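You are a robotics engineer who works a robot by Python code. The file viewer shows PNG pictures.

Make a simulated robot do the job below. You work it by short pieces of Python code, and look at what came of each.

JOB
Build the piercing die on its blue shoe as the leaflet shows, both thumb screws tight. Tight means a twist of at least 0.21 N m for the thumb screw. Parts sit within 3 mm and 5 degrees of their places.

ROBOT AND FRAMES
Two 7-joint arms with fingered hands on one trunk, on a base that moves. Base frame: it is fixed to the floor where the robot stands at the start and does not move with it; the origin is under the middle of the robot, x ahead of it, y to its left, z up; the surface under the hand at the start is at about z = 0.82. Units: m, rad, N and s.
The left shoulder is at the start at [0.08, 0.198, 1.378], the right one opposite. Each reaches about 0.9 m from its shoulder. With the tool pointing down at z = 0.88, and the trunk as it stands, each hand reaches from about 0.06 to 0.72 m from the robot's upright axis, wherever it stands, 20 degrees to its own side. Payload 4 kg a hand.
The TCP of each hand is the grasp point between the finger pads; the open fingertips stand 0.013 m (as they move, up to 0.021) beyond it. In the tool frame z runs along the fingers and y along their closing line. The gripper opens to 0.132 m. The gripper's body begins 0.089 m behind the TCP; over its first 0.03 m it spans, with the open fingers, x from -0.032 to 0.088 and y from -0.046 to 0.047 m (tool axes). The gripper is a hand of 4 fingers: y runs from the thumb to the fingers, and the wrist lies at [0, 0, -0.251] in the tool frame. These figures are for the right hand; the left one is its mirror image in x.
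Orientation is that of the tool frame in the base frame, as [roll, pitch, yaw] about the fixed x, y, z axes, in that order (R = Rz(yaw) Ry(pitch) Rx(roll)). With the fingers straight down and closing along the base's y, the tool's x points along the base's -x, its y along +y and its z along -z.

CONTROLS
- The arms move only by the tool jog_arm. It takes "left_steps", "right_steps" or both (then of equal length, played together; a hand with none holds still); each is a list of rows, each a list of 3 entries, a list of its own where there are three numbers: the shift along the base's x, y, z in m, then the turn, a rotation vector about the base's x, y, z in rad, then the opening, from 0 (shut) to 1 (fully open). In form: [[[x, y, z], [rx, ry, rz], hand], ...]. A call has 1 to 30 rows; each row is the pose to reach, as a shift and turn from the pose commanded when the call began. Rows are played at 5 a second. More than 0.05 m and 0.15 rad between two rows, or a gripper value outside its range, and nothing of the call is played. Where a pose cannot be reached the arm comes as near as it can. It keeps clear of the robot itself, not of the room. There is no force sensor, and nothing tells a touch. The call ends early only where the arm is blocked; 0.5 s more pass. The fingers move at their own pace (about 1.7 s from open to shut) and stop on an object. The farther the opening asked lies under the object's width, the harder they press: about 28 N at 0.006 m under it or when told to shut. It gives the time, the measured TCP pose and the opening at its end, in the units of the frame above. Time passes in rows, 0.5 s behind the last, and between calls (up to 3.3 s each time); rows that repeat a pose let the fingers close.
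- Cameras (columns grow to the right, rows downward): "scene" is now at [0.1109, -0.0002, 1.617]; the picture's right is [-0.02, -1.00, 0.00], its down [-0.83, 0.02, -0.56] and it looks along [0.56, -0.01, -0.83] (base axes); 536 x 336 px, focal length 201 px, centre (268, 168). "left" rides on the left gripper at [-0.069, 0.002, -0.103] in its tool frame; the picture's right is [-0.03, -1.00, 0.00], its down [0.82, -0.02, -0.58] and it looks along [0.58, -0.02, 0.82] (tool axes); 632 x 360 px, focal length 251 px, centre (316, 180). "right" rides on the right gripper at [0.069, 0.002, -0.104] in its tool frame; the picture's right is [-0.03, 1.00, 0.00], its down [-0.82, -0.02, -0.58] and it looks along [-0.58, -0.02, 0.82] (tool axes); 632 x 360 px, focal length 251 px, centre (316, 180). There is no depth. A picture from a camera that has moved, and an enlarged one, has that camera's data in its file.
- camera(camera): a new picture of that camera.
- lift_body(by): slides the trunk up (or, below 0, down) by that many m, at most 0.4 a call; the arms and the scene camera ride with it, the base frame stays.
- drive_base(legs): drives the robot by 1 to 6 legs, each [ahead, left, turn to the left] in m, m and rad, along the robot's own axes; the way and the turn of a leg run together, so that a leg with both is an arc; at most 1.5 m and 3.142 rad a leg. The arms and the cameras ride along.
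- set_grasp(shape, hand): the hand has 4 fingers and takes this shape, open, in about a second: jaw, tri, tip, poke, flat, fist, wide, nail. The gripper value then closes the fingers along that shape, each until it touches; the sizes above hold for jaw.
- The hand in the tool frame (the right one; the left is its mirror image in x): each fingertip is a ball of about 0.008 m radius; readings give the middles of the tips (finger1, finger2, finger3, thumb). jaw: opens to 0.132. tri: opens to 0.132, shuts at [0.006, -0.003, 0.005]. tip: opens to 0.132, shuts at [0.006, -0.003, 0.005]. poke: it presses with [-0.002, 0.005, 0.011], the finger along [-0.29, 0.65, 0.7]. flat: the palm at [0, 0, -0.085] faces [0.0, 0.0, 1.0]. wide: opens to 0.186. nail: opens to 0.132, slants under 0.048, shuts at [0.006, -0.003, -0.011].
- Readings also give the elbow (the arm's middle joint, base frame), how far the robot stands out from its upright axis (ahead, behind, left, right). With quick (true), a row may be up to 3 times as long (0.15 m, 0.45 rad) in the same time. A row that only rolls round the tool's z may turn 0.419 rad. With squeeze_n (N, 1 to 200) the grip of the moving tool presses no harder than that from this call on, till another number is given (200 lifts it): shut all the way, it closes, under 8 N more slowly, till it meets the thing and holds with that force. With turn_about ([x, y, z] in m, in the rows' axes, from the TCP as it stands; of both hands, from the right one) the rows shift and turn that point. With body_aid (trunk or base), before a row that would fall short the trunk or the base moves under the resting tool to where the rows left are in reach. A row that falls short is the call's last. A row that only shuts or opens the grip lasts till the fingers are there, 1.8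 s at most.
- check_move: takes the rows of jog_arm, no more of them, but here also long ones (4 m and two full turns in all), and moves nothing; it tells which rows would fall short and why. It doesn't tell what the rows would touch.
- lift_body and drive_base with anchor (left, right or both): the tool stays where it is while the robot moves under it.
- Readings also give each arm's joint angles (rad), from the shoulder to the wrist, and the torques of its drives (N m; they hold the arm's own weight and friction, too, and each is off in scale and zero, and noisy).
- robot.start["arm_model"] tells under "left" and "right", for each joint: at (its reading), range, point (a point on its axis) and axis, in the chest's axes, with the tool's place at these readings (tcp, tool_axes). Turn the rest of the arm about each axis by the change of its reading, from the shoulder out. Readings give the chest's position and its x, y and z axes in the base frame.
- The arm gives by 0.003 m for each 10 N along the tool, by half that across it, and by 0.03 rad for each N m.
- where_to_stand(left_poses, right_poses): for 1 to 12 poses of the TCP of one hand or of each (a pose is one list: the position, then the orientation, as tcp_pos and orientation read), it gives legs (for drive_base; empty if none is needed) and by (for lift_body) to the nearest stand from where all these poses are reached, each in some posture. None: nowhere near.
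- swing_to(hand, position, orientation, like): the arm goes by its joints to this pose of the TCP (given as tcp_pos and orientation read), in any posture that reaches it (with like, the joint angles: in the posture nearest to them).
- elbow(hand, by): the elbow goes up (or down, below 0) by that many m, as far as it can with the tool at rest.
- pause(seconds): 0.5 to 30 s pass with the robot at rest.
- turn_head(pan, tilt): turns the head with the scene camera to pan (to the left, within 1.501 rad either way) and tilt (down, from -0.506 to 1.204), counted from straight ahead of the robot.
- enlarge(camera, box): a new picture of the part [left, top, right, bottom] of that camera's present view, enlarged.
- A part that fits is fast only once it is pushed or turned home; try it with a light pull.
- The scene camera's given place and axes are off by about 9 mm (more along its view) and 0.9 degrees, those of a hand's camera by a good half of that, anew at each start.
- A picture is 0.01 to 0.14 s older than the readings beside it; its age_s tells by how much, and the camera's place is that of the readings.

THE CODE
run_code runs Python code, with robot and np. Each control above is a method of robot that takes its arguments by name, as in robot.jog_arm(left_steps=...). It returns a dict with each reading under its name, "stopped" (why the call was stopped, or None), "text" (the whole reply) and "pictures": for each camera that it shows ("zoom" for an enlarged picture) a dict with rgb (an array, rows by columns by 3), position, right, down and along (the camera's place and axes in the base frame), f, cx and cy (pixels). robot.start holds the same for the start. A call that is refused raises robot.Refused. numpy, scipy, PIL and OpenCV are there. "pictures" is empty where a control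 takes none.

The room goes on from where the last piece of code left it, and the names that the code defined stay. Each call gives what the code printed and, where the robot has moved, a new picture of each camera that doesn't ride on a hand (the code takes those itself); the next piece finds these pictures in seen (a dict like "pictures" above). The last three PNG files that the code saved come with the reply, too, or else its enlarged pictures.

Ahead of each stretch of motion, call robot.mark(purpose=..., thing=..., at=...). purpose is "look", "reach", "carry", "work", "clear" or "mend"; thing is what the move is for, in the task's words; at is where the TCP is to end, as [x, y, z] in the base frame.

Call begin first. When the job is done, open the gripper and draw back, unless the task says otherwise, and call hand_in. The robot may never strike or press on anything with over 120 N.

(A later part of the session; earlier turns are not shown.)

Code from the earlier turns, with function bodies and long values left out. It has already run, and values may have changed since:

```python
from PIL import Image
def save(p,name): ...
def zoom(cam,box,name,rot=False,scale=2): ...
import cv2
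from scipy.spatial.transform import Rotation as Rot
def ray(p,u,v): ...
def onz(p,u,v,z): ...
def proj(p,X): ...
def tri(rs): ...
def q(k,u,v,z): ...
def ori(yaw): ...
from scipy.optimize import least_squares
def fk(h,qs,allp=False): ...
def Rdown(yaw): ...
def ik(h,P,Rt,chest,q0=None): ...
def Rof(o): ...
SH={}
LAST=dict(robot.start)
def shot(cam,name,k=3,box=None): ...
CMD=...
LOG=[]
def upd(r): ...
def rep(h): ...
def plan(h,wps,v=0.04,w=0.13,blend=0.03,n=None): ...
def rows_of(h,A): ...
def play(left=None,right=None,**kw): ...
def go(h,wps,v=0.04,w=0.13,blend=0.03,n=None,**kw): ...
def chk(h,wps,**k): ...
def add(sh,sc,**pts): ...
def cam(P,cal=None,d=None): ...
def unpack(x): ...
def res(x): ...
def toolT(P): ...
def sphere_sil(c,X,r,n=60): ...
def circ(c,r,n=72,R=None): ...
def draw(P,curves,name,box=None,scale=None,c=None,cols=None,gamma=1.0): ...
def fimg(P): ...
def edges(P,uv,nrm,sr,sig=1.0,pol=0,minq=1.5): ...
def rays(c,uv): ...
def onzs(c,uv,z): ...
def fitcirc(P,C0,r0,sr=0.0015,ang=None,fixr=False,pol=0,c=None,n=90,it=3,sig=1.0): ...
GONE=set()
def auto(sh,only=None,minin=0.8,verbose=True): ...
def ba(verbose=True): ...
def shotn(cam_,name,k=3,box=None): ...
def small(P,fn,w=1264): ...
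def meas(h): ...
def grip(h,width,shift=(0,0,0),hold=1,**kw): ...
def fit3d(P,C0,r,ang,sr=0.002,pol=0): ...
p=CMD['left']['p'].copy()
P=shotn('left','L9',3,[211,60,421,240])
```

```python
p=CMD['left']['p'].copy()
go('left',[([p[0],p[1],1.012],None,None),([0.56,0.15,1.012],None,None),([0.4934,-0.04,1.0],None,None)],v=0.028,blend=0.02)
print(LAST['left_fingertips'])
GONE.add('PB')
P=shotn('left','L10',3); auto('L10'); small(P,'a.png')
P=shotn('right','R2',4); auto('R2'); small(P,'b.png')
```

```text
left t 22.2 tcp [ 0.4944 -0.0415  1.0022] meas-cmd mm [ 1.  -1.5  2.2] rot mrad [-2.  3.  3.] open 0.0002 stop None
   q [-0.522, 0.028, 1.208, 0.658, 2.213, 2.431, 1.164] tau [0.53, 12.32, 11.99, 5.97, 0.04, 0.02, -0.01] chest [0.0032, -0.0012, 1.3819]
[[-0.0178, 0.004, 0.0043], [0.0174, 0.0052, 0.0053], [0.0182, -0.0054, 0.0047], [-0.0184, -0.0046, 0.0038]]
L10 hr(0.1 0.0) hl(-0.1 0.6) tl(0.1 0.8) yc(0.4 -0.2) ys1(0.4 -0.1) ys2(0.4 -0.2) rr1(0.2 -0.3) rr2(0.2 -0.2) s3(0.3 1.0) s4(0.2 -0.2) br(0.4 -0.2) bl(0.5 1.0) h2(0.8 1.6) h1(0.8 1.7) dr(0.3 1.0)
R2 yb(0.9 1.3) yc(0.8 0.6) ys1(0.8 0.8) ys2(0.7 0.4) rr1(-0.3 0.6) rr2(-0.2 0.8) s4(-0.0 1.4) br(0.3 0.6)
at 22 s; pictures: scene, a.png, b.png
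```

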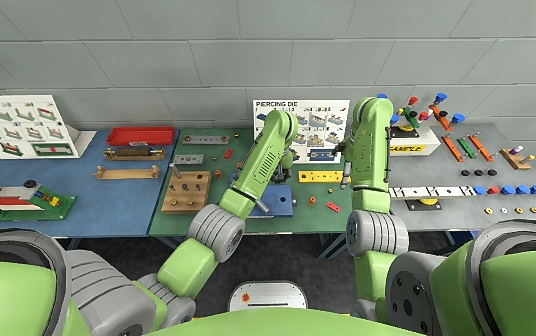

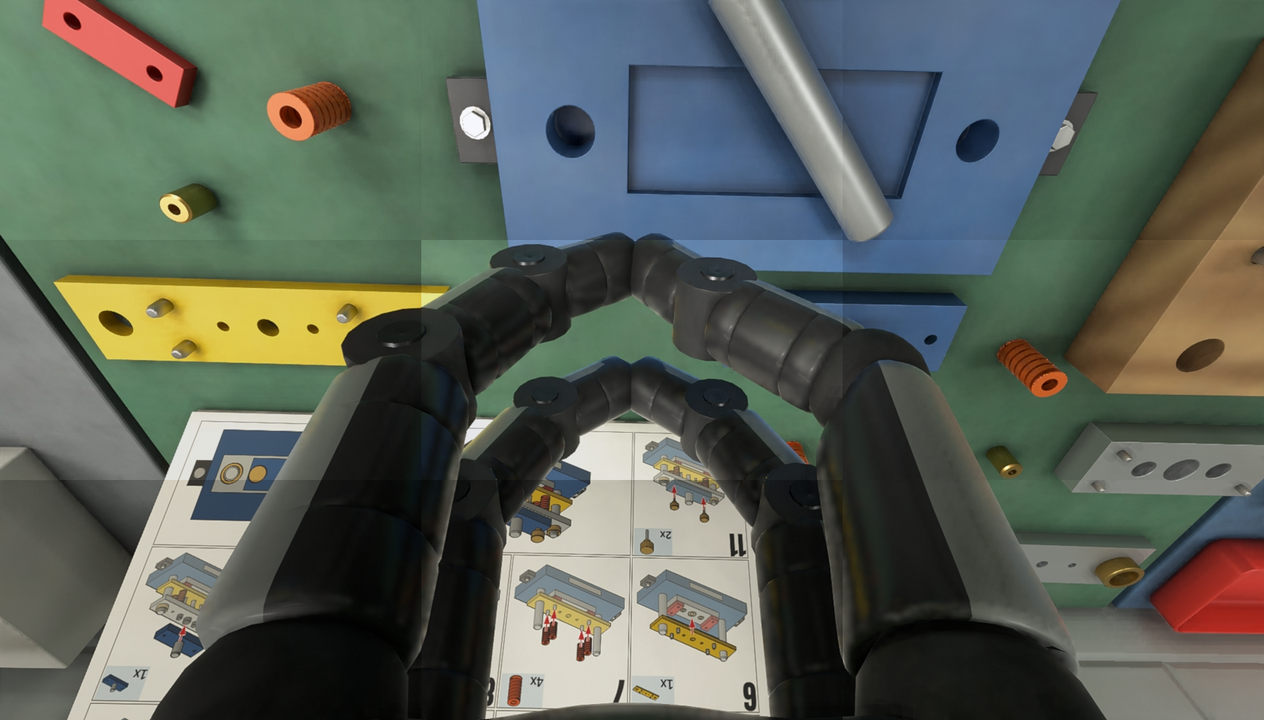

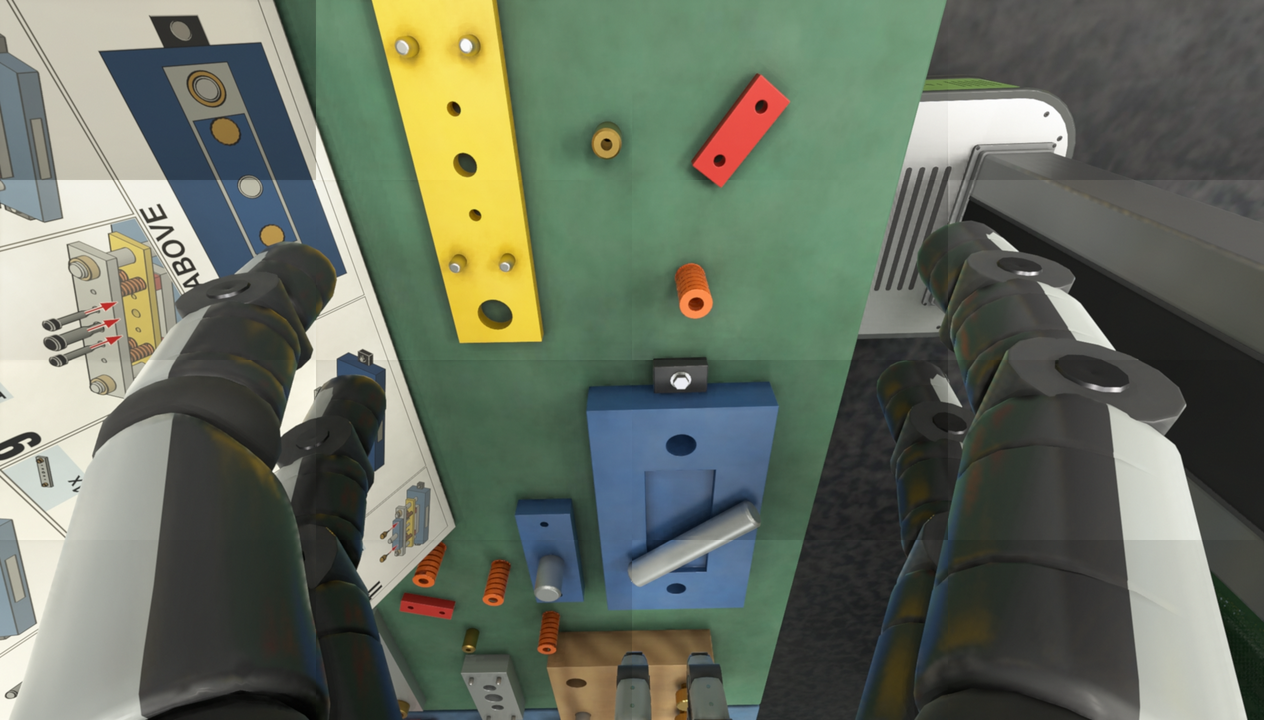

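```python
P=shotn('scene','S3',4,[134,84,402,252]); save(P,'c.png'); auto('S3')
ba()
P=SH['L10']; draw(P,[],'a.png',[900,0,1500,420])
P=SH['R2']; draw(P,[],'b.png',[1200,940,1600,1240])
print(LAST['time'],[ (l['time'],l['left_joint torques']) for l in LOG[-3:]])
```

```text
S3 hr(0.0 -0.1) yb(-0.1 -0.1) yc(-0.0 -0.1) ys1(-0.2 -0.1) ys2(-0.1 -0.1) rr1(-0.1 -0.0) rr2(-0.1 -0.0) rl2(0.0 0.0) s2(-0.0 -0.0) s3(-0.3 0.0) s4(-0.1 0.1) br(-0.0 -0.1) bl(-0.1 -0.2) bb(-0.2 -0.2) hc(-0.1 -0.2) h2(-0.2 -0.2) h3(-0.1 -0.1) h1(0.1 -0.1) h4(-0.0 0.1) dr(-0.1 -0.2)
rms 0.27859603482793055 bad []
scene [ -4.7   4.5 -20.3  11.7   1.9  -4.3] +- [0.9 1.9 2.6 1.3 1.2 1.1]
left [ 1.2  0.5 -2.9 -3.7 -7.3  4.2] +- [0.4 1.7 2.5 1.2 1.1 1.1]
right [ 1.1  0.2  6.6  5.6 -0.2  4.6] +- [0.4 1.7 2.5 0.9 1.1 1.2]
{'L1': [0.0, 0.0, 0.0, 0.3, -0.1, 0.2], 'L10': [0.0, -0.1, 0.2, 0.2, -0.3, 0.2], 'L2': [-0.2, 0.1, 0.0, -0.9, -0.7, 0.7], 'L3': [0.1, -0.0, -0.3, 0.2, 0.8, -1.0], 'R0': [0.0, 0.4, -0.5, -0.6, -0.2, 0.8], 'R1': [-0.0, 0.1, -0.1, -0.1, -0.3, -0.0], 'R2': [0.0, -0.6, 1.1, 1.0, 0.5, -0.5], 'S0': [-0.0, 0.0, -0.0, -0.0, 0.1, 0.1], 'S1': [-0.0, 0.0, -0.0, 0.1, -0.0, -0.1], 'S2': [-0.0, 0.0, 0.0, 0.0, 0.0, -0.0], 'S3': [0.0, -0.0, 0.0, 0.1, -0.1, -0.0]}
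22.2 [(16.6, [0.39, 17.27, 13.19, 7.08, 0.05, -0.12, 0.07]), (17.7, [-0.04, 18.5, 13.47, 6.62, -0.06, 0.1, 0.03]), (22.2, [0.53, 12.32, 11.99, 5.97, 0.04, 0.02, -0.01])]
at 22 s; pictures: c.png, a.png, b.png
```

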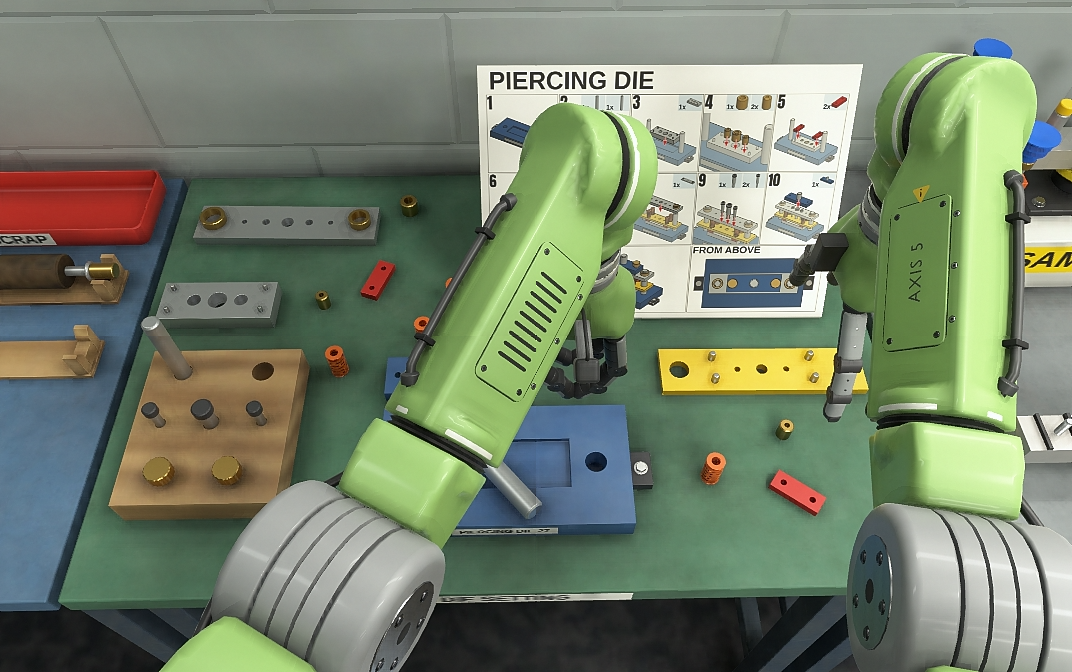

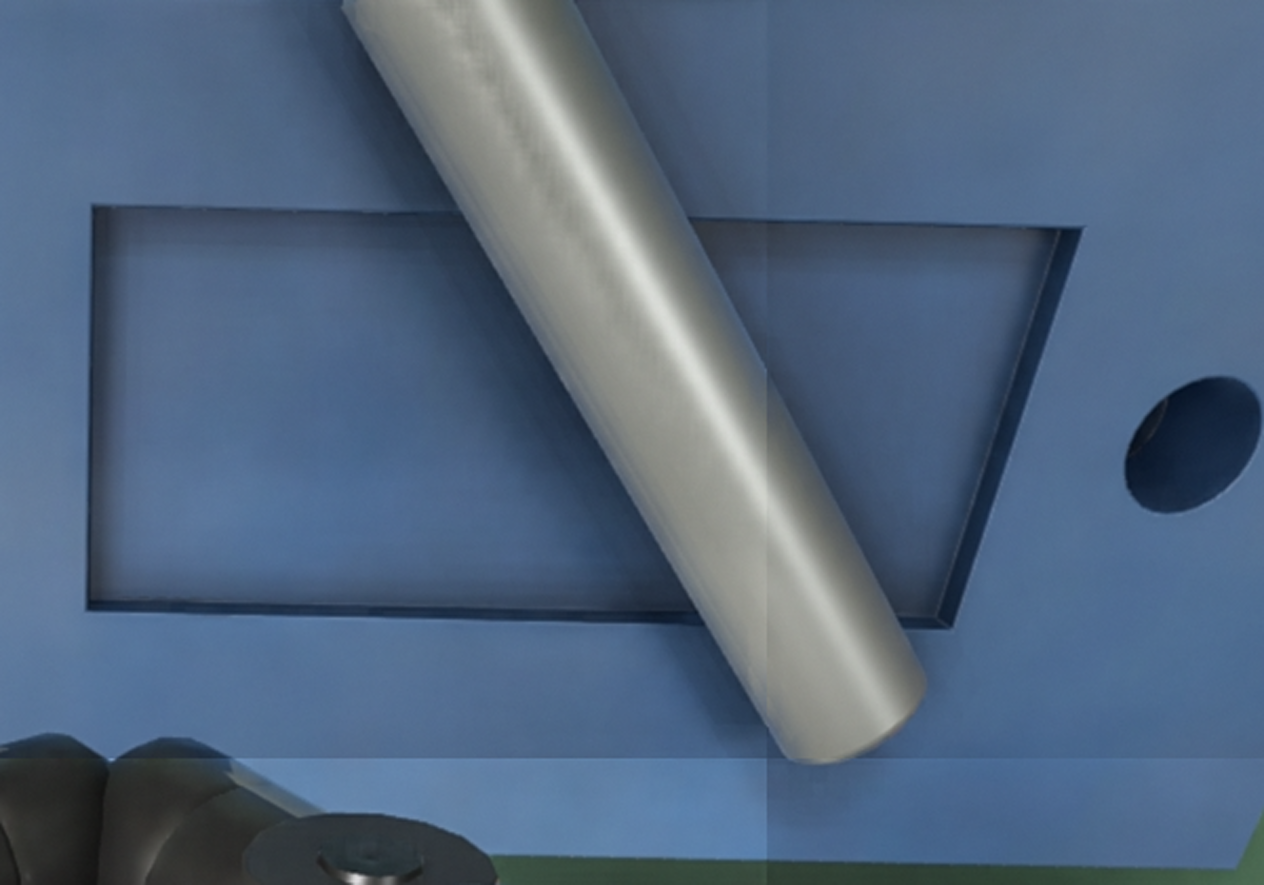

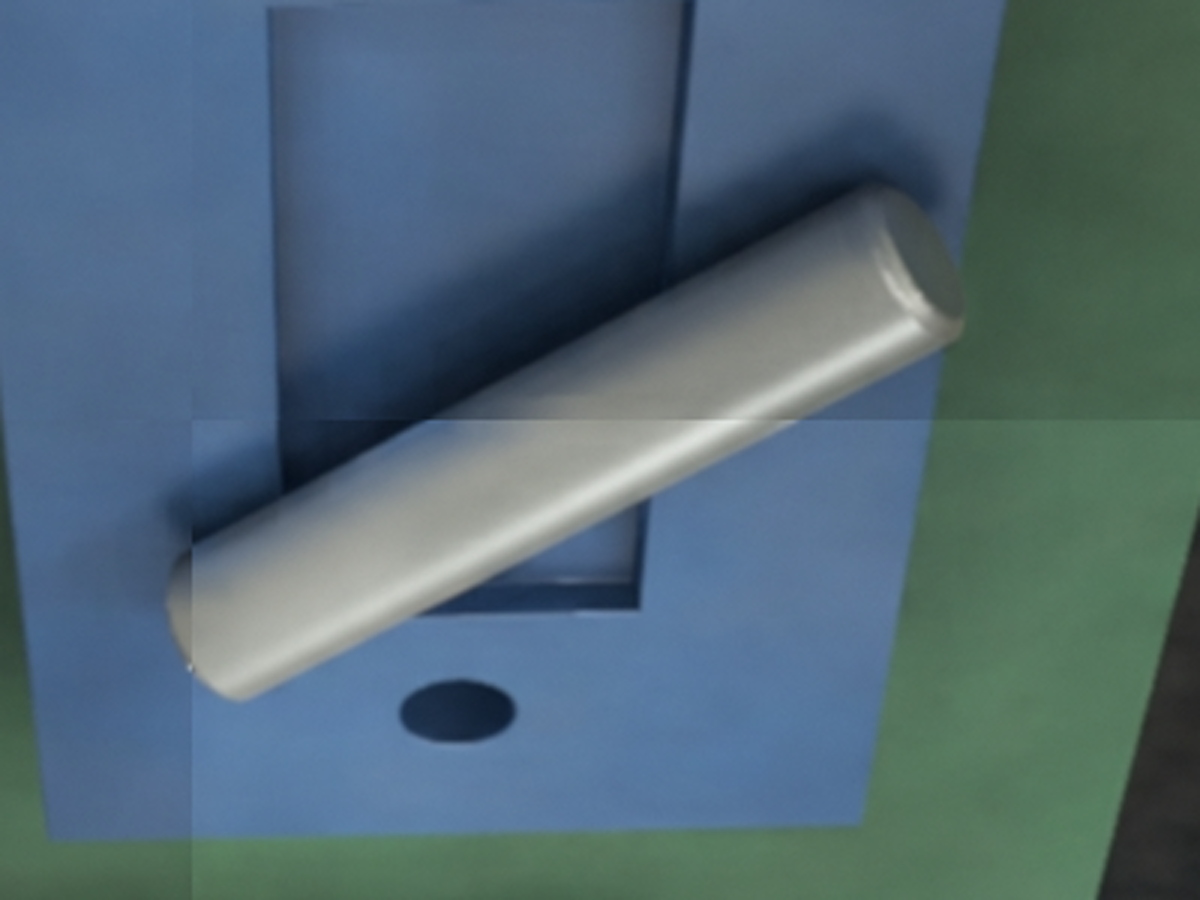

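```python
def perp(a):
    a=a/np.linalg.norm(a); u=np.cross(a,[0.1,0.2,0.97] if abs(a[2])<0.9 else [1,0,0]); u/=np.linalg.norm(u); return np.array([u,np.cross(a,u),a]).T
def cyl_sil(c,A,B,r,ts=None):
    A=np.array(A);B=np.array(B); a=(B-A)/np.linalg.norm(B-A); w=c['position']-A; w=w-a*(w@a); L=np.linalg.norm(w); w/=L; s=np.cross(a,w)
    ts=np.linspace(0,1,40) if ts is None else ts
    return [A+np.outer(ts,B-A)+r*(w*r/L+sg*s*np.sqrt(1-(r/L)**2)) for sg in(1,-1)]
def cyl_curves(c,A,B,r):
    A=np.array(A);B=np.array(B);R=perp(B-A); return cyl_sil(c,A,B,r)+[circ(A,r,50,R),circ(B,r,50,R)]
def cyl_edges(P,A,B,r,sr,t0=0.05,t1=0.95,c=None,n=40):
    c=cam(P) if c is None else c; out=[]
    for L in cyl_sil(c,A,B,r,np.linspace(t0,t1,n)):
        uv=proj(c,L); d=uv[-1]-uv[0]; d/=np.linalg.norm(d); nr=np.tile([d[1],-d[0]],(len(uv),1))
        ppm=c['f']/((L.mean(0)-c['position'])@c['along'])
        E,ok=edges(P,uv,nr,max(2,sr*ppm)); out.append(E[ok])
    return np.vstack(out)
def cyl_res(c,E,A,B,r):
    d=rays(c,E); a=(B-A)/np.linalg.norm(B-A); n=np.cross(d,a); n/=np.linalg.norm(n,axis=1)[:,None]
    return np.abs(n@(A-c['position']))-r
zc=0.8505+0.011
cR=cam(SH['R2']); A=onz(cR,1200+922/3,940+262/3,zc); B=onz(cR,1200+200/3,940+628/3,zc); print(A,B,np.linalg.norm(A-B))
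cL=cam(SH['L10']); print(onz(cL,900+858/2.107,722/2.107,zc))
for it,sr in enumerate([0.003,0.0015,0.001]):
    EE={s:cyl_edges(SH[s],A,B,0.011,sr,*tt) for s,tt in [('L10',(0.2,0.95)),('R2',(0.05,0.95)),('S3',(0.05,0.4))]}
    a=(B-A)/np.linalg.norm(B-A); n=np.array([-a[1],a[0],0])
    def f(x):
        A2=A+n*x[0]+[0,0,x[2]];B2=B+n*x[1]+[0,0,x[2]]
        return np.concatenate([cyl_res(cam(SH[s]),E,A2,B2,x[3]) for s,E in EE.items()])*1e3
    s=least_squares(f,[0,0,0,0.011],loss='cauchy',f_scale=0.2,x_scale=1e-3); x=s.x; A=A+n*x[0]+[0,0,x[2]];B=B+n*x[1]+[0,0,x[2]]
    print(A,B,x[3],np.median(np.abs(s.fun)))
draw(SH['R2'],cyl_curves(cR,A,B,.011),'b.png',[1200,940,1600,1240]); draw(SH['L10'],cyl_curves(cL,A,B,.011),'a.png',[900,0,1500,420]); draw(SH['S3'],cyl_curves(cam(SH['S3']),A,B,.011),'c.png',[440,420,600,540])
```

```text
[ 0.4145 -0.0022  0.8615] [0.5164 0.0814 0.8615] 0.13187959548727635
[0.5155 0.0807 0.8615]
[ 0.4161 -0.0042  0.8627] [0.5166 0.0812 0.8627] 0.011525694198816593 0.04445569150481228
[ 0.4161 -0.0043  0.8627] [0.5166 0.0812 0.8627] 0.011495344340762288 0.08079970030182379
[ 0.4162 -0.0043  0.8627] [0.5166 0.0812 0.8627] 0.011442521549545344 0.10419066521459228
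at 22 s; pictures: b.png, a.png, c.png
```

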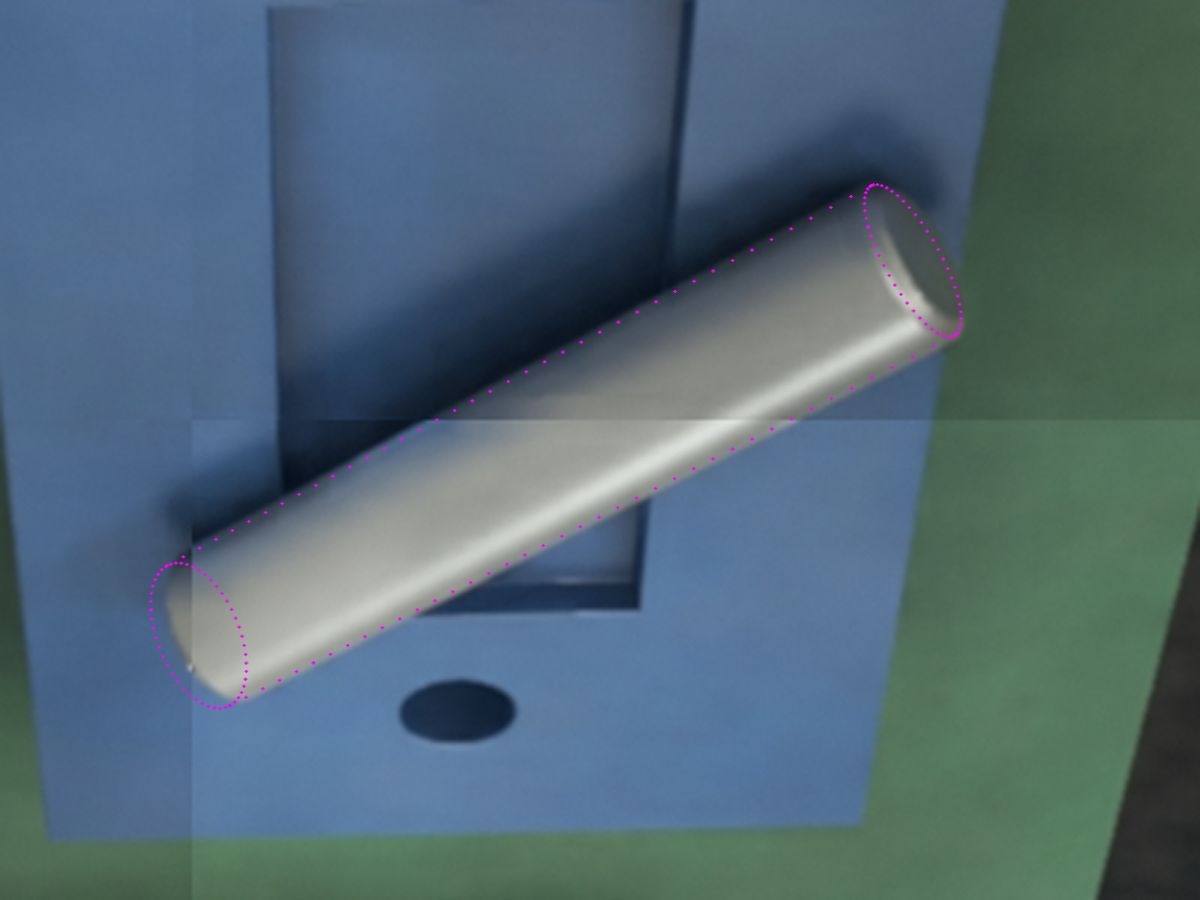

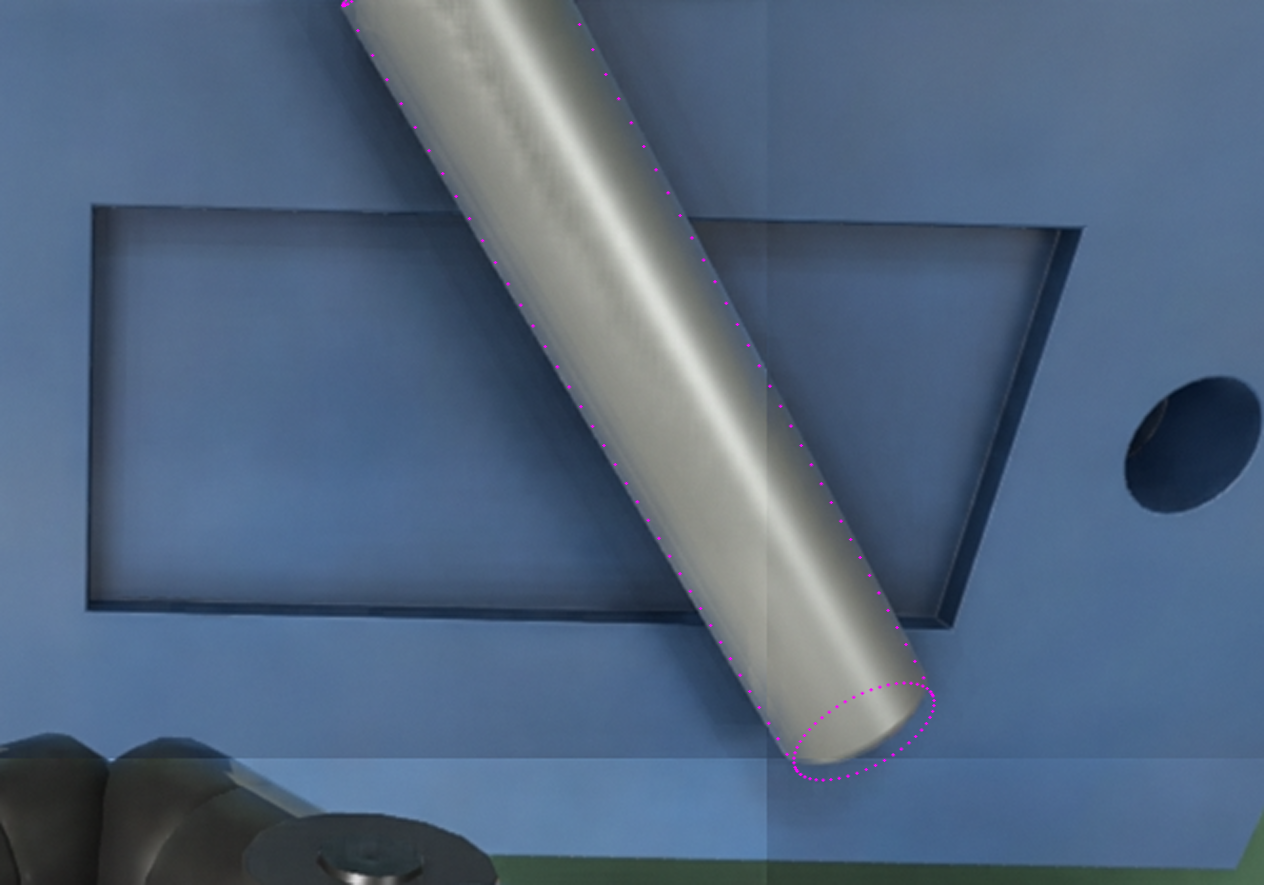

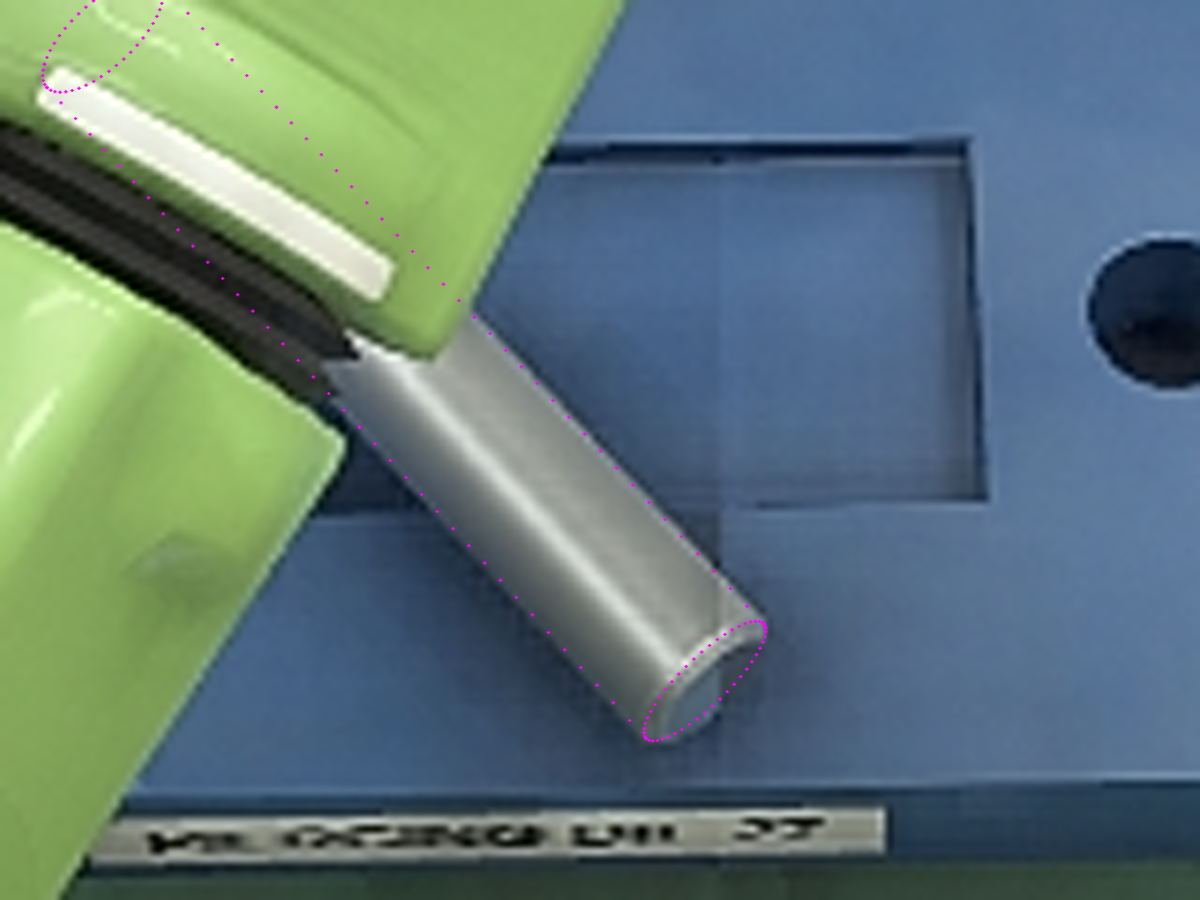

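```python
def rim(P,c0,ax,angs):
    t=np.radians(angs); uv=np.c_[c0[0]+ax[0]*np.cos(t),c0[1]+ax[1]*np.sin(t)]; nr=np.c_[np.cos(t),np.sin(t)]
    E,ok=edges(P,uv,nr,4); return E,ok
a7=cv2.cvtColor(SH['L7']['rgb'],cv2.COLOR_RGB2GRAY).astype(np.float32); a9=cv2.cvtColor(SH['L9']['rgb'],cv2.COLOR_RGB2GRAY).astype(np.float32)
m=np.zeros(a7.shape,np.uint8); cv2.ellipse(m,(319,303),(72,62),0,0,360,255,-1); m[355:]=0
W=np.eye(2,3,dtype=np.float32)
cc,W=cv2.findTransformECC(a9,a7,W,cv2.MOTION_AFFINE,(3,200,1e-7),m,3); print(cc,W, W@[317,304,1]-np.array([317,304]))
for n,bx in [('Lf',(150,160,240,260)),('Rf',(400,170,500,270))]:
    m=np.zeros(a7.shape,np.uint8); m[bx[1]+25:bx[3]-15,bx[0]:bx[2]]=255
    W=np.eye(2,3,dtype=np.float32); cc,W=cv2.findTransformECC(a9,a7,W,cv2.MOTION_TRANSLATION,(3,200,1e-7),m,3); print(n,cc,W[:,2])
ims=[cv2.resize(SH[s]['rgb'][140:440,170:470],None,fx=2,fy=2,interpolation=cv2.INTER_CUBIC) for s in['L4','L6','L7','L9']]
im=np.vstack([np.hstack(ims[:2]),np.hstack(ims[2:])]); Image.fromarray((255*(im/255)**0.65).astype(np.uint8)).save('a.png')
```

```text
0.9923377740080684 [[  1.0099  -0.0141   4.0235]
 [  0.0071   1.0458 -16.2353]] [ 2.859  -0.0359]
Lf 0.9674644868207124 [0.9058 0.4949]
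Rf 0.9572246072430177 [ 2.1221 -0.2532]
at 22 s; pictures: a.png
```

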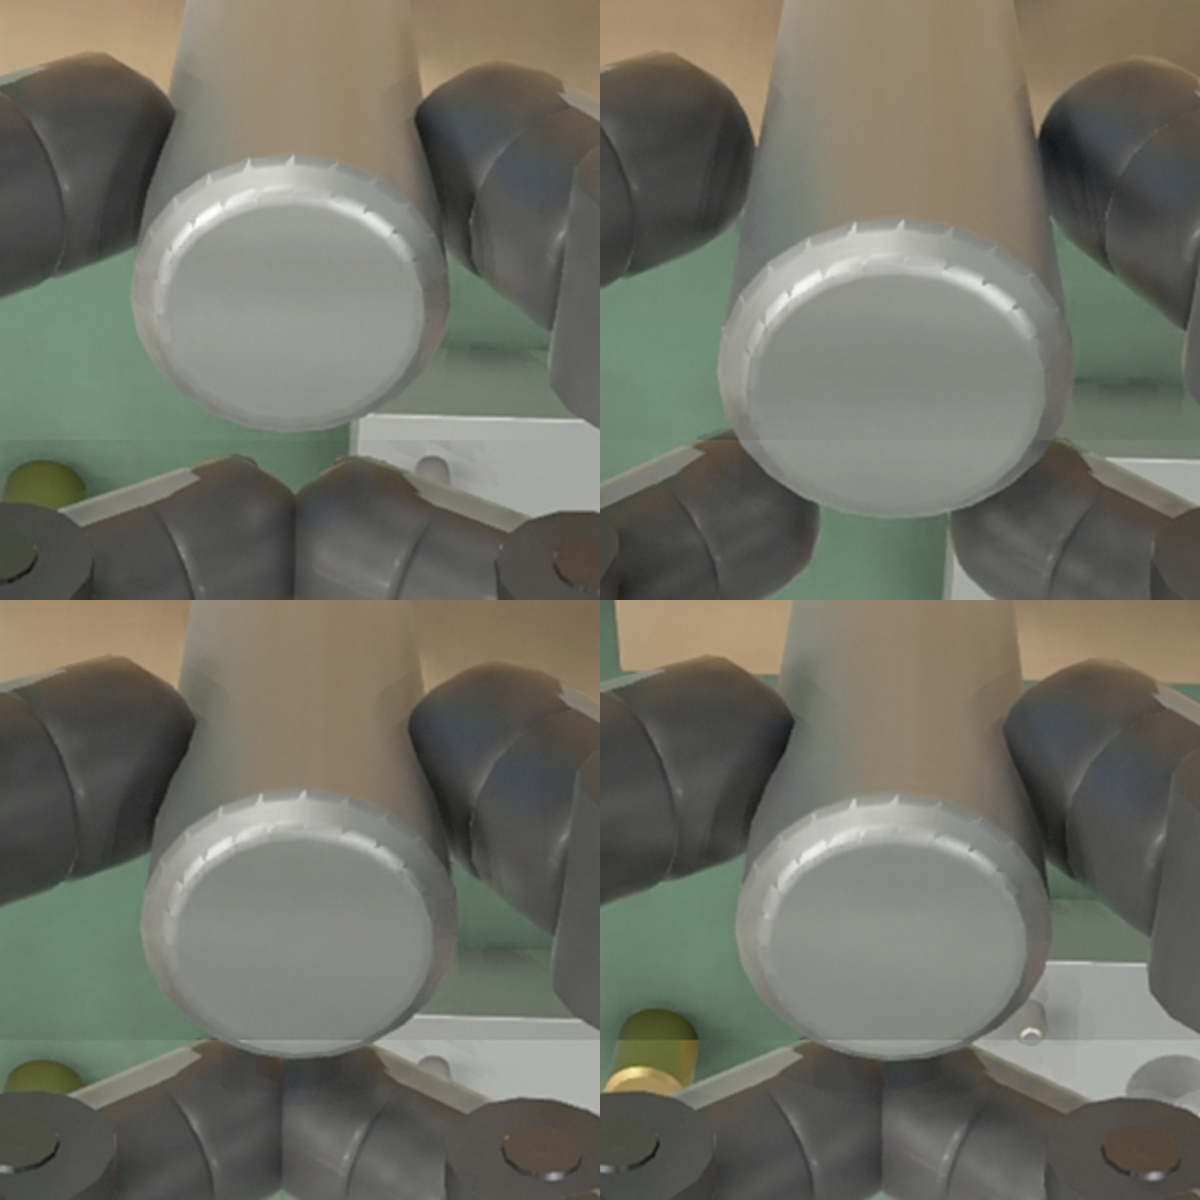

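```python
for sh,(uc,vc,a,b) in dict(L3=(637*1.5,315*1.5,77,66),L4=(315,286,79,68),L5=(319,305,53,52),L6=(318,324,89,74),L7=(319,303,79,66),L9=(316,304,78,66)).items():
    P=SH[sh]; c=cam(P)
    E,ok=rim(P,(uc,vc),(a,b),np.r_[-25:26:2.5,155:206:2.5,60:121:3]); E=E[ok]
    def f(x):
        W=onzs(c,E,x[2]); return (np.linalg.norm(W[:,:2]-x[:2],axis=1)-0.011)*1e3
    s=least_squares(f,[.589,.3006,P['tcp'][2]+0.015 if sh!='L5' else .957],loss='cauchy',f_scale=.1,x_scale=1e-3)
    t,R=toolT(P); print(sh,s.x,'tool',R.T@(s.x-t),np.round(np.median(np.abs(s.fun)),2),len(E))
```

```text
L3 [0.5877 0.3008 0.96  ] tool [-0.017  -0.0009 -0.016 ] 0.02 42
L4 [0.588  0.3007 0.9603] tool [-0.0188  0.0003 -0.016 ] 0.03 52
L5 [0.5877 0.3011 0.9621] tool [-0.0212 -0.001   0.0458] 0.08 37
L6 [0.5878 0.3004 0.9593] tool [-0.0201  0.0004 -0.0278] 0.03 58
L7 [0.5903 0.302  0.9608] tool [-0.0169 -0.0016 -0.0179] 0.04 57
L9 [0.5924 0.3008 0.9762] tool [-0.0143  0.0002 -0.0165] 0.04 54
at 22 s; pictures: none, as the robot has not moved
```

```python
from scipy.spatial.transform import Slerp
def planR(h,wps,v=0.04,w=0.13,blend=0.03,n=None):
    """wps: (pos,R,g); returns list of (pos,R,g) samples"""
    c=CMD[h]; K=[(c['p'],c['R'],c['g'])]
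    for p,R,g in wps: K.append((K[-1][0] if p is None else np.array(p,float),K[-1][1] if R is None else R,K[-1][2] if g is None else g))
    def mix(a,b,t): return (a[0]+(b[0]-a[0])*t,Rot.from_rotvec(t*Rot.from_matrix(b[1]@a[1].T).as_rotvec()).as_matrix()@a[1],a[2]+(b[2]-a[2])*t)
    def cost(a,b): return max(np.linalg.norm(b[0]-a[0])/v,Rot.from_matrix(b[1]@a[1].T).magnitude()/w,abs(b[2]-a[2])/0.15)+1e-9
    pts=[K[0]]
    for i in range(1,len(K)-1):
        a=mix(K[i],K[i-1],min(0.45,blend/v/cost(K[i-1],K[i]))); b=mix(K[i],K[i+1],min(0.45,blend/v/cost(K[i],K[i+1])))
        for t in np.linspace(0,1,10): pts.append(mix(mix(a,K[i],t),mix(K[i],b,t),t))
    pts.append(K[-1]); s=np.r_[0,np.cumsum([cost(a,b) for a,b in zip(pts,pts[1:])])]; L=s[-1]
    N=max(2,int(np.ceil(L+1.5))) if n is None else n; wt=np.ones(N)
    if N>=4: wt[0]=0.45;wt[1]=0.85;wt[-1]=0.35;wt[-2]=0.8
    out=[]
    for u in np.cumsum(wt)/wt.sum()*L:
        i=min(np.searchsorted(s,u-1e-12),len(s)-1); i=max(i,1); out.append(mix(pts[i-1],pts[i],(u-s[i-1])/(s[i]-s[i-1])))
    return out
def rowsR(h,A):
    c=CMD[h]; return [[[float(x) for x in p-c['p']],[float(x) for x in Rot.from_matrix(R@c['R'].T).as_rotvec()],float(np.clip(g,0,1))] for p,R,g in A]
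def playR(h,A,**kw):
    for i in range(0,len(A),30):
        r=robot.jog_arm(**{h+'_steps':rowsR(h,A[i:i+30])},**kw); upd(r)
        p,R,g=A[i:i+30][-1]; c=CMD[h]; c['p']=p.copy();c['R']=R;c['g']=g
        if R[2,2]<-0.9:
            y=np.arctan2(R[1,0],R[0,0]); c['yaw']=y+2*np.pi*np.round((c['yaw']-y)/2/np.pi)
        if r['stopped'] or 'short' in r['text'] or 'blocked' in r['text']: print('!!!',r['text']); break
    rep(h); return r
def goR(h,wps,v=0.04,w=0.13,blend=0.03,n=None,**kw): return playR(h,planR(h,wps,v,w,blend,n),**kw)
def chkR(h,A):
    if len(A)>30: A=[A[i] for i in np.linspace(0,len(A)-1,30).round().astype(int)]
    t=robot.check_move(**{h+'_steps':rowsR(h,A)})['text']; print(len(A),t.split('\n')[0])
def Rside(a):
    x=np.array([0,0,-1.]);z=np.array([np.cos(a),np.sin(a),0]); return np.array([x,np.cross(z,x),z]).T
PC=np.array([0.4653,0.0375,0.862]); ya=np.radians(40.4)
for a in [-35,-55,-75]:
    A_=planR('left',[([0.4653,0.0375,0.93],Rdown(ya),0.35),([0.4653,0.0375,0.866],None,None),([0.4653,0.0375,0.91],None,None),([0.475,-0.072,0.95],Rside(np.radians(a)),None),([0.475,-0.072,0.9],None,None)])
    chkR('left',A_)
    qq=np.array(LAST['left_joint angles']); out=[]
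    for p,R,g in A_:
        qq,e=ik('left',p,R,np.array([0.003,0,1.381]),qq); out.append(np.r_[qq,e])
    print(np.round(np.array(out)[-19::3],2)); print(fk('left',qq,True)[2]+[0,0,1.381])
```

```text
27 left hand would fall short: row 14, 15, 16, 17, 18, 19, 20, 21, 22, 23, 24, 25, 26, 27 (row 14: joint 5 at its end (1 is at the shoulder); short by 0.007 m and 0.14 rad; another posture of the arm reaches the last pose; with body_aid the robot looks for a place from which the rows are in reach)
[[-0.34 -0.24  0.98  1.09  2.47  2.22  1.96  0.  ]
 [-0.23 -0.31  0.88  1.28  2.85  2.02  2.24  0.  ]
 [-0.23  0.18 -0.21  2.1   2.86  2.13  2.54  0.06]
 [-0.35  0.1  -0.21  2.26  2.86  1.93  3.    0.12]
 [-0.24  0.15 -0.21  2.35  2.86  2.11  3.    0.2 ]
 [-0.1   0.17 -0.21  2.44  2.86  2.31  3.    0.29]
 [-0.05  0.15 -0.21  2.4   2.86  2.32  3.    0.35]]
[[0.0778 0.1962 1.4815]
 [0.0779 0.1963 1.3814]
 [0.1025 0.1952 1.2153]
 [0.1276 0.1939 1.0453]
 [0.2229 0.1887 1.0866]
 [0.3729 0.1802 1.2298]
 [0.3966 0.1421 1.1761]]
26 left hand would fall short: row 14, 15, 16, 17, 18, 19, 20, 21, 22, 23, 24, 25, 26 (row 14: joint 5 at its end (1 is at the shoulder); short by 0.006 m and 0.122 rad; another posture of the arm reaches the last pose; with body_aid the robot looks for a place from which the rows are in reach)
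[[-0.39 -0.2   0.98  1.01  2.35  2.23  1.87  0.  ]
 [-0.25 -0.23  0.92  1.14  2.7   2.18  2.06  0.  ]
 [-0.17  0.27 -0.21  1.94  2.86  2.3   2.23  0.03]
 [-0.16  0.27 -0.21  2.07  2.86  2.38  2.47  0.11]
 [-0.31  0.19 -0.21  2.27  2.86  2.16  3.    0.18]
 [-0.19  0.23 -0.21  2.34  2.86  2.36  3.    0.26]
 [-0.16  0.21 -0.21  2.3   2.86  2.36  3.    0.32]]
[[0.0778 0.1962 1.4815]
 [0.0779 0.1963 1.3814]
 [0.1128 0.1911 1.2172]
 [0.1485 0.1856 1.0493]
 [0.2442 0.1706 1.0872]
 [0.3975 0.1464 1.2249]
 [0.4136 0.1056 1.1703]]
24 left hand would fall short: row 14, 15, 16, 17, 18, 19, 20, 21, 22, 23, 24 (row 14: joint 5 at its end (1 is at the shoulder); short by 0.008 m and 0.14 rad; another posture of the arm reaches the last pose; with body_aid the robot looks for a place from which the rows are in reach)
[[-0.4  -0.21  1.05  0.99  2.29  2.32  1.79  0.  ]
 [-0.33 -0.2   0.98  1.03  2.47  2.27  1.9   0.  ]
 [-0.19 -0.17  0.88  1.09  2.86  2.2   2.05  0.  ]
 [-0.09  0.36 -0.21  1.82  2.86  2.55  2.07  0.06]
 [ 0.07  0.38 -0.21  1.76  2.86  2.86  1.9   0.14]
 [ 0.09  0.37 -0.21  1.8   2.86  2.86  2.08  0.23]
 [ 0.22  0.4  -0.21  1.37  2.86  2.86  1.7   0.28]]
[[0.0778 0.1962 1.4815]
 [0.0779 0.1963 1.3814]
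 [0.1422 0.2111 1.227 ]
 [0.208  0.2261 1.069 ]
 [0.3027 0.2478 1.0319]
 [0.505  0.2939 1.0294]
 [0.4842 0.2353 0.9973]]
at 22 s; pictures: scene
```

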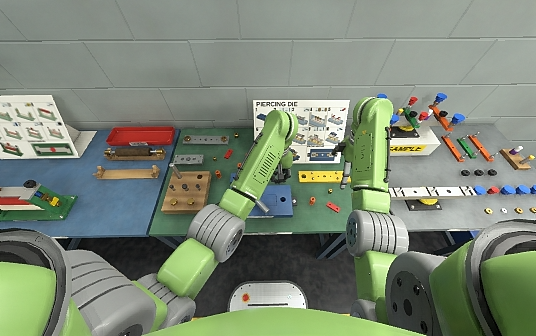

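```python
def zoomat(camn,X,half,name,ref=None,gamma=1.0,rot=False):
    r=robot.camera(camera=camn); p=dict(r['pictures'][camn],cam=camn); uv=proj(cam(p),X); W,H=p['rgb'].shape[1::-1]
    hw=half*W/H; x0=np.clip(uv[0]-hw,0,W-2*hw); y0=np.clip(uv[1]-half,0,H-2*half)
    r=robot.enlarge(camera=camn,box=[float(x0),float(y0),float(x0+2*hw),float(y0+2*half)]); P=dict(r['pictures']['zoom'],cam=camn)
    if camn!='scene': P['tcp']=np.array(LAST[camn+'_tcp_pos']);P['ori']=np.array(LAST[camn+'_orientation']);P['tips']=np.array(LAST[camn+'_fingertips'])
    if name: draw(P,[],name,gamma=gamma)
    return P
zoomat('left',B,20,'a.png'); zoomat('right',(A+B)/2,28,'b.png'); zoomat('scene',A,14,'c.png')
```

```text
at 22 s; pictures: a.png, b.png, c.png
```

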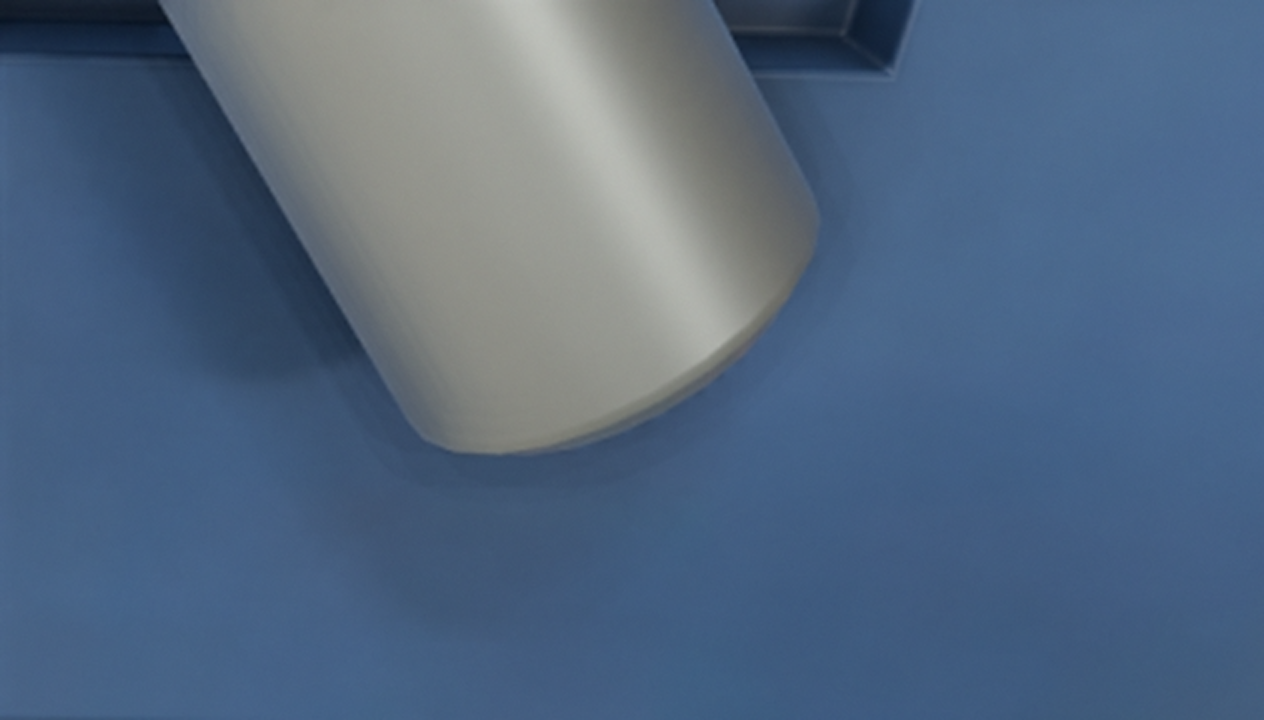

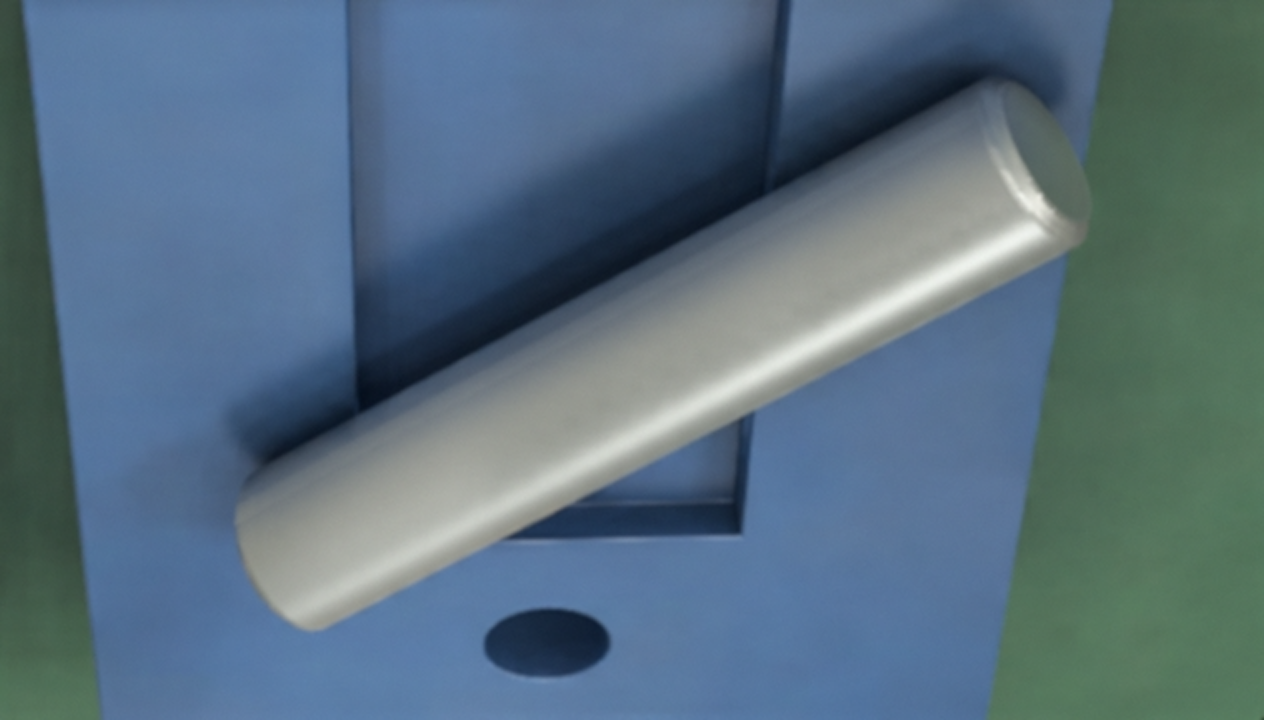

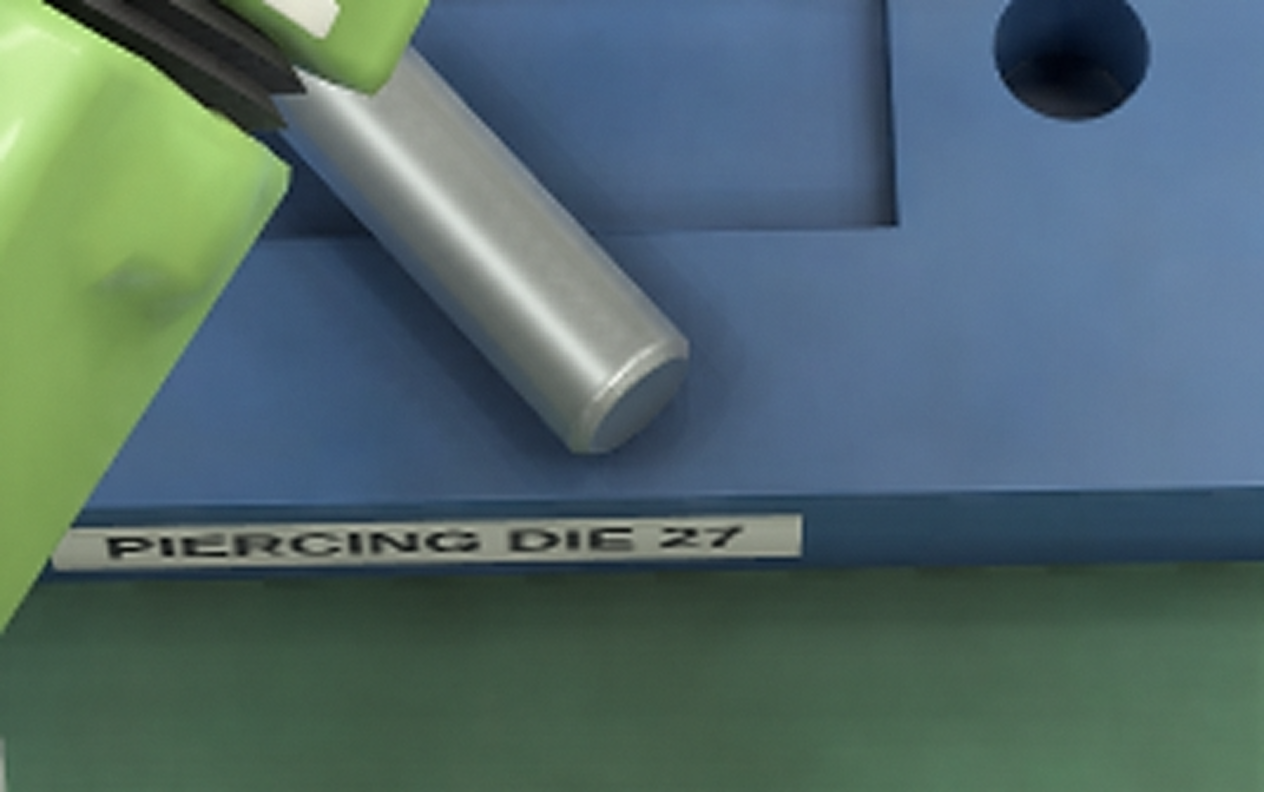

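```python
def RsideR(a):
    x=np.array([0,0,1.]);z=np.array([np.cos(a),np.sin(a),0]); return np.array([x,np.cross(z,x),z]).T
def simR(h,A_,step=2,last=None):
    qq=np.array(LAST[h+'_joint angles']); out=[]
    for p,R,g in A_:
        qq,e=ik(h,p,R,np.array(LAST['chest position']),qq); out.append(np.r_[qq,e])
    o=np.round(np.array(out),2); print(o[-(last or len(o))::step]); print(o[-1]); print(fk(h,qq,True)[2][3:6]+LAST['chest position'])
for a in [-40,-10,15]:
    A_=planR('right',[([0.4653,0.0375,0.93],Rdown(ya+np.pi),0.35),([0.4653,0.0375,0.866],None,None),([0.4653,0.0375,0.91],None,None),([0.475,-0.072,0.95],RsideR(np.radians(a)),None),([0.475,-0.072,0.9],None,None)])
    print(a,len(A_)); simR('right',A_,3,25)
robot.mark(purpose='reach',thing='thin guide pillar',at=[0.588,0.371,0.94])
chk('left',[([0.53,0.25,1.035],-np.pi/2-0.1,0.45)])
```

```text
-40 30
[[-0.28 -0.23  1.16  0.99  2.16  2.49 -0.16  0.  ]
 [-0.53 -0.03  0.86  1.03  2.25  2.37  0.47  0.  ]
 [-0.59  0.03  0.82  0.93  2.18  2.33  0.49  0.  ]
 [-0.7   0.09  0.9   0.69  1.87  2.4   0.26  0.  ]
 [-0.79  0.12  0.92  0.5   1.61  2.38  0.1   0.  ]
 [-0.88  0.1   0.92  0.38  1.39  2.33 -0.01  0.  ]
 [-0.94  0.    0.94  0.32  1.19  2.24 -0.11  0.  ]
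 [-0.97 -0.17  1.    0.31  1.01  2.1  -0.18  0.  ]
 [-0.96 -0.05  0.75  0.24  0.95  2.02 -0.04  0.  ]]
[-0.96 -0.05  0.75  0.24  0.95  2.02 -0.04  0.  ]
[[ 0.1542 -0.0951  1.1093]
 [ 0.187  -0.0479  1.0225]
 [ 0.2825  0.0895  0.9   ]]
-10 32
[[-0.46 -0.09  0.95  1.03  2.21  2.42  0.29  0.  ]
 [-0.56  0.01  0.79  1.    2.29  2.28  0.57  0.  ]
 [-0.69 -0.01  0.89  0.87  1.98  2.31  0.35  0.  ]
 [-0.8  -0.06  0.94  0.79  1.74  2.26  0.19  0.  ]
 [-0.9  -0.16  0.96  0.78  1.54  2.14  0.08  0.  ]
 [-0.97 -0.3   0.96  0.81  1.38  1.98  0.01  0.  ]
 [-0.99 -0.47  0.95  0.87  1.25  1.75 -0.01  0.  ]
 [-0.93 -0.65  0.93  0.96  1.09  1.44  0.03  0.  ]
 [-0.87 -0.57  0.77  0.85  0.92  1.32  0.22  0.  ]]
[-0.87 -0.57  0.77  0.85  0.92  1.32  0.22  0.  ]
[[ 0.0676 -0.2162  1.0831]
 [ 0.1108 -0.1654  1.0032]
 [ 0.2275 -0.0284  0.9   ]]
15 35
[[-0.56  0.02  0.76  1.02  2.33  2.25  0.61  0.  ]
 [-0.68 -0.06  0.87  0.97  2.04  2.26  0.39  0.  ]
 [-0.79 -0.15  0.91  0.98  1.84  2.16  0.26  0.  ]
 [-0.89 -0.28  0.91  1.03  1.68  1.99  0.18  0.  ]
 [-0.96 -0.42  0.89  1.1   1.56  1.77  0.15  0.  ]
 [-0.97 -0.58  0.84  1.18  1.44  1.48  0.16  0.  ]
 [-0.87 -0.71  0.78  1.26  1.28  1.11  0.25  0.  ]
 [-0.58 -0.76  0.62  1.38  0.84  0.59  0.61  0.  ]
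 [-0.39 -0.59  0.39  1.3   0.14  0.57  1.18  0.  ]]
[-0.39 -0.59  0.39  1.3   0.14  0.57  1.18  0.  ]
[[-0.0035 -0.2349  1.0709]
 [ 0.0616 -0.2079  0.9943]
 [ 0.2323 -0.1371  0.8999]]
15 every row is in reach
at 22 s; pictures: scene
```

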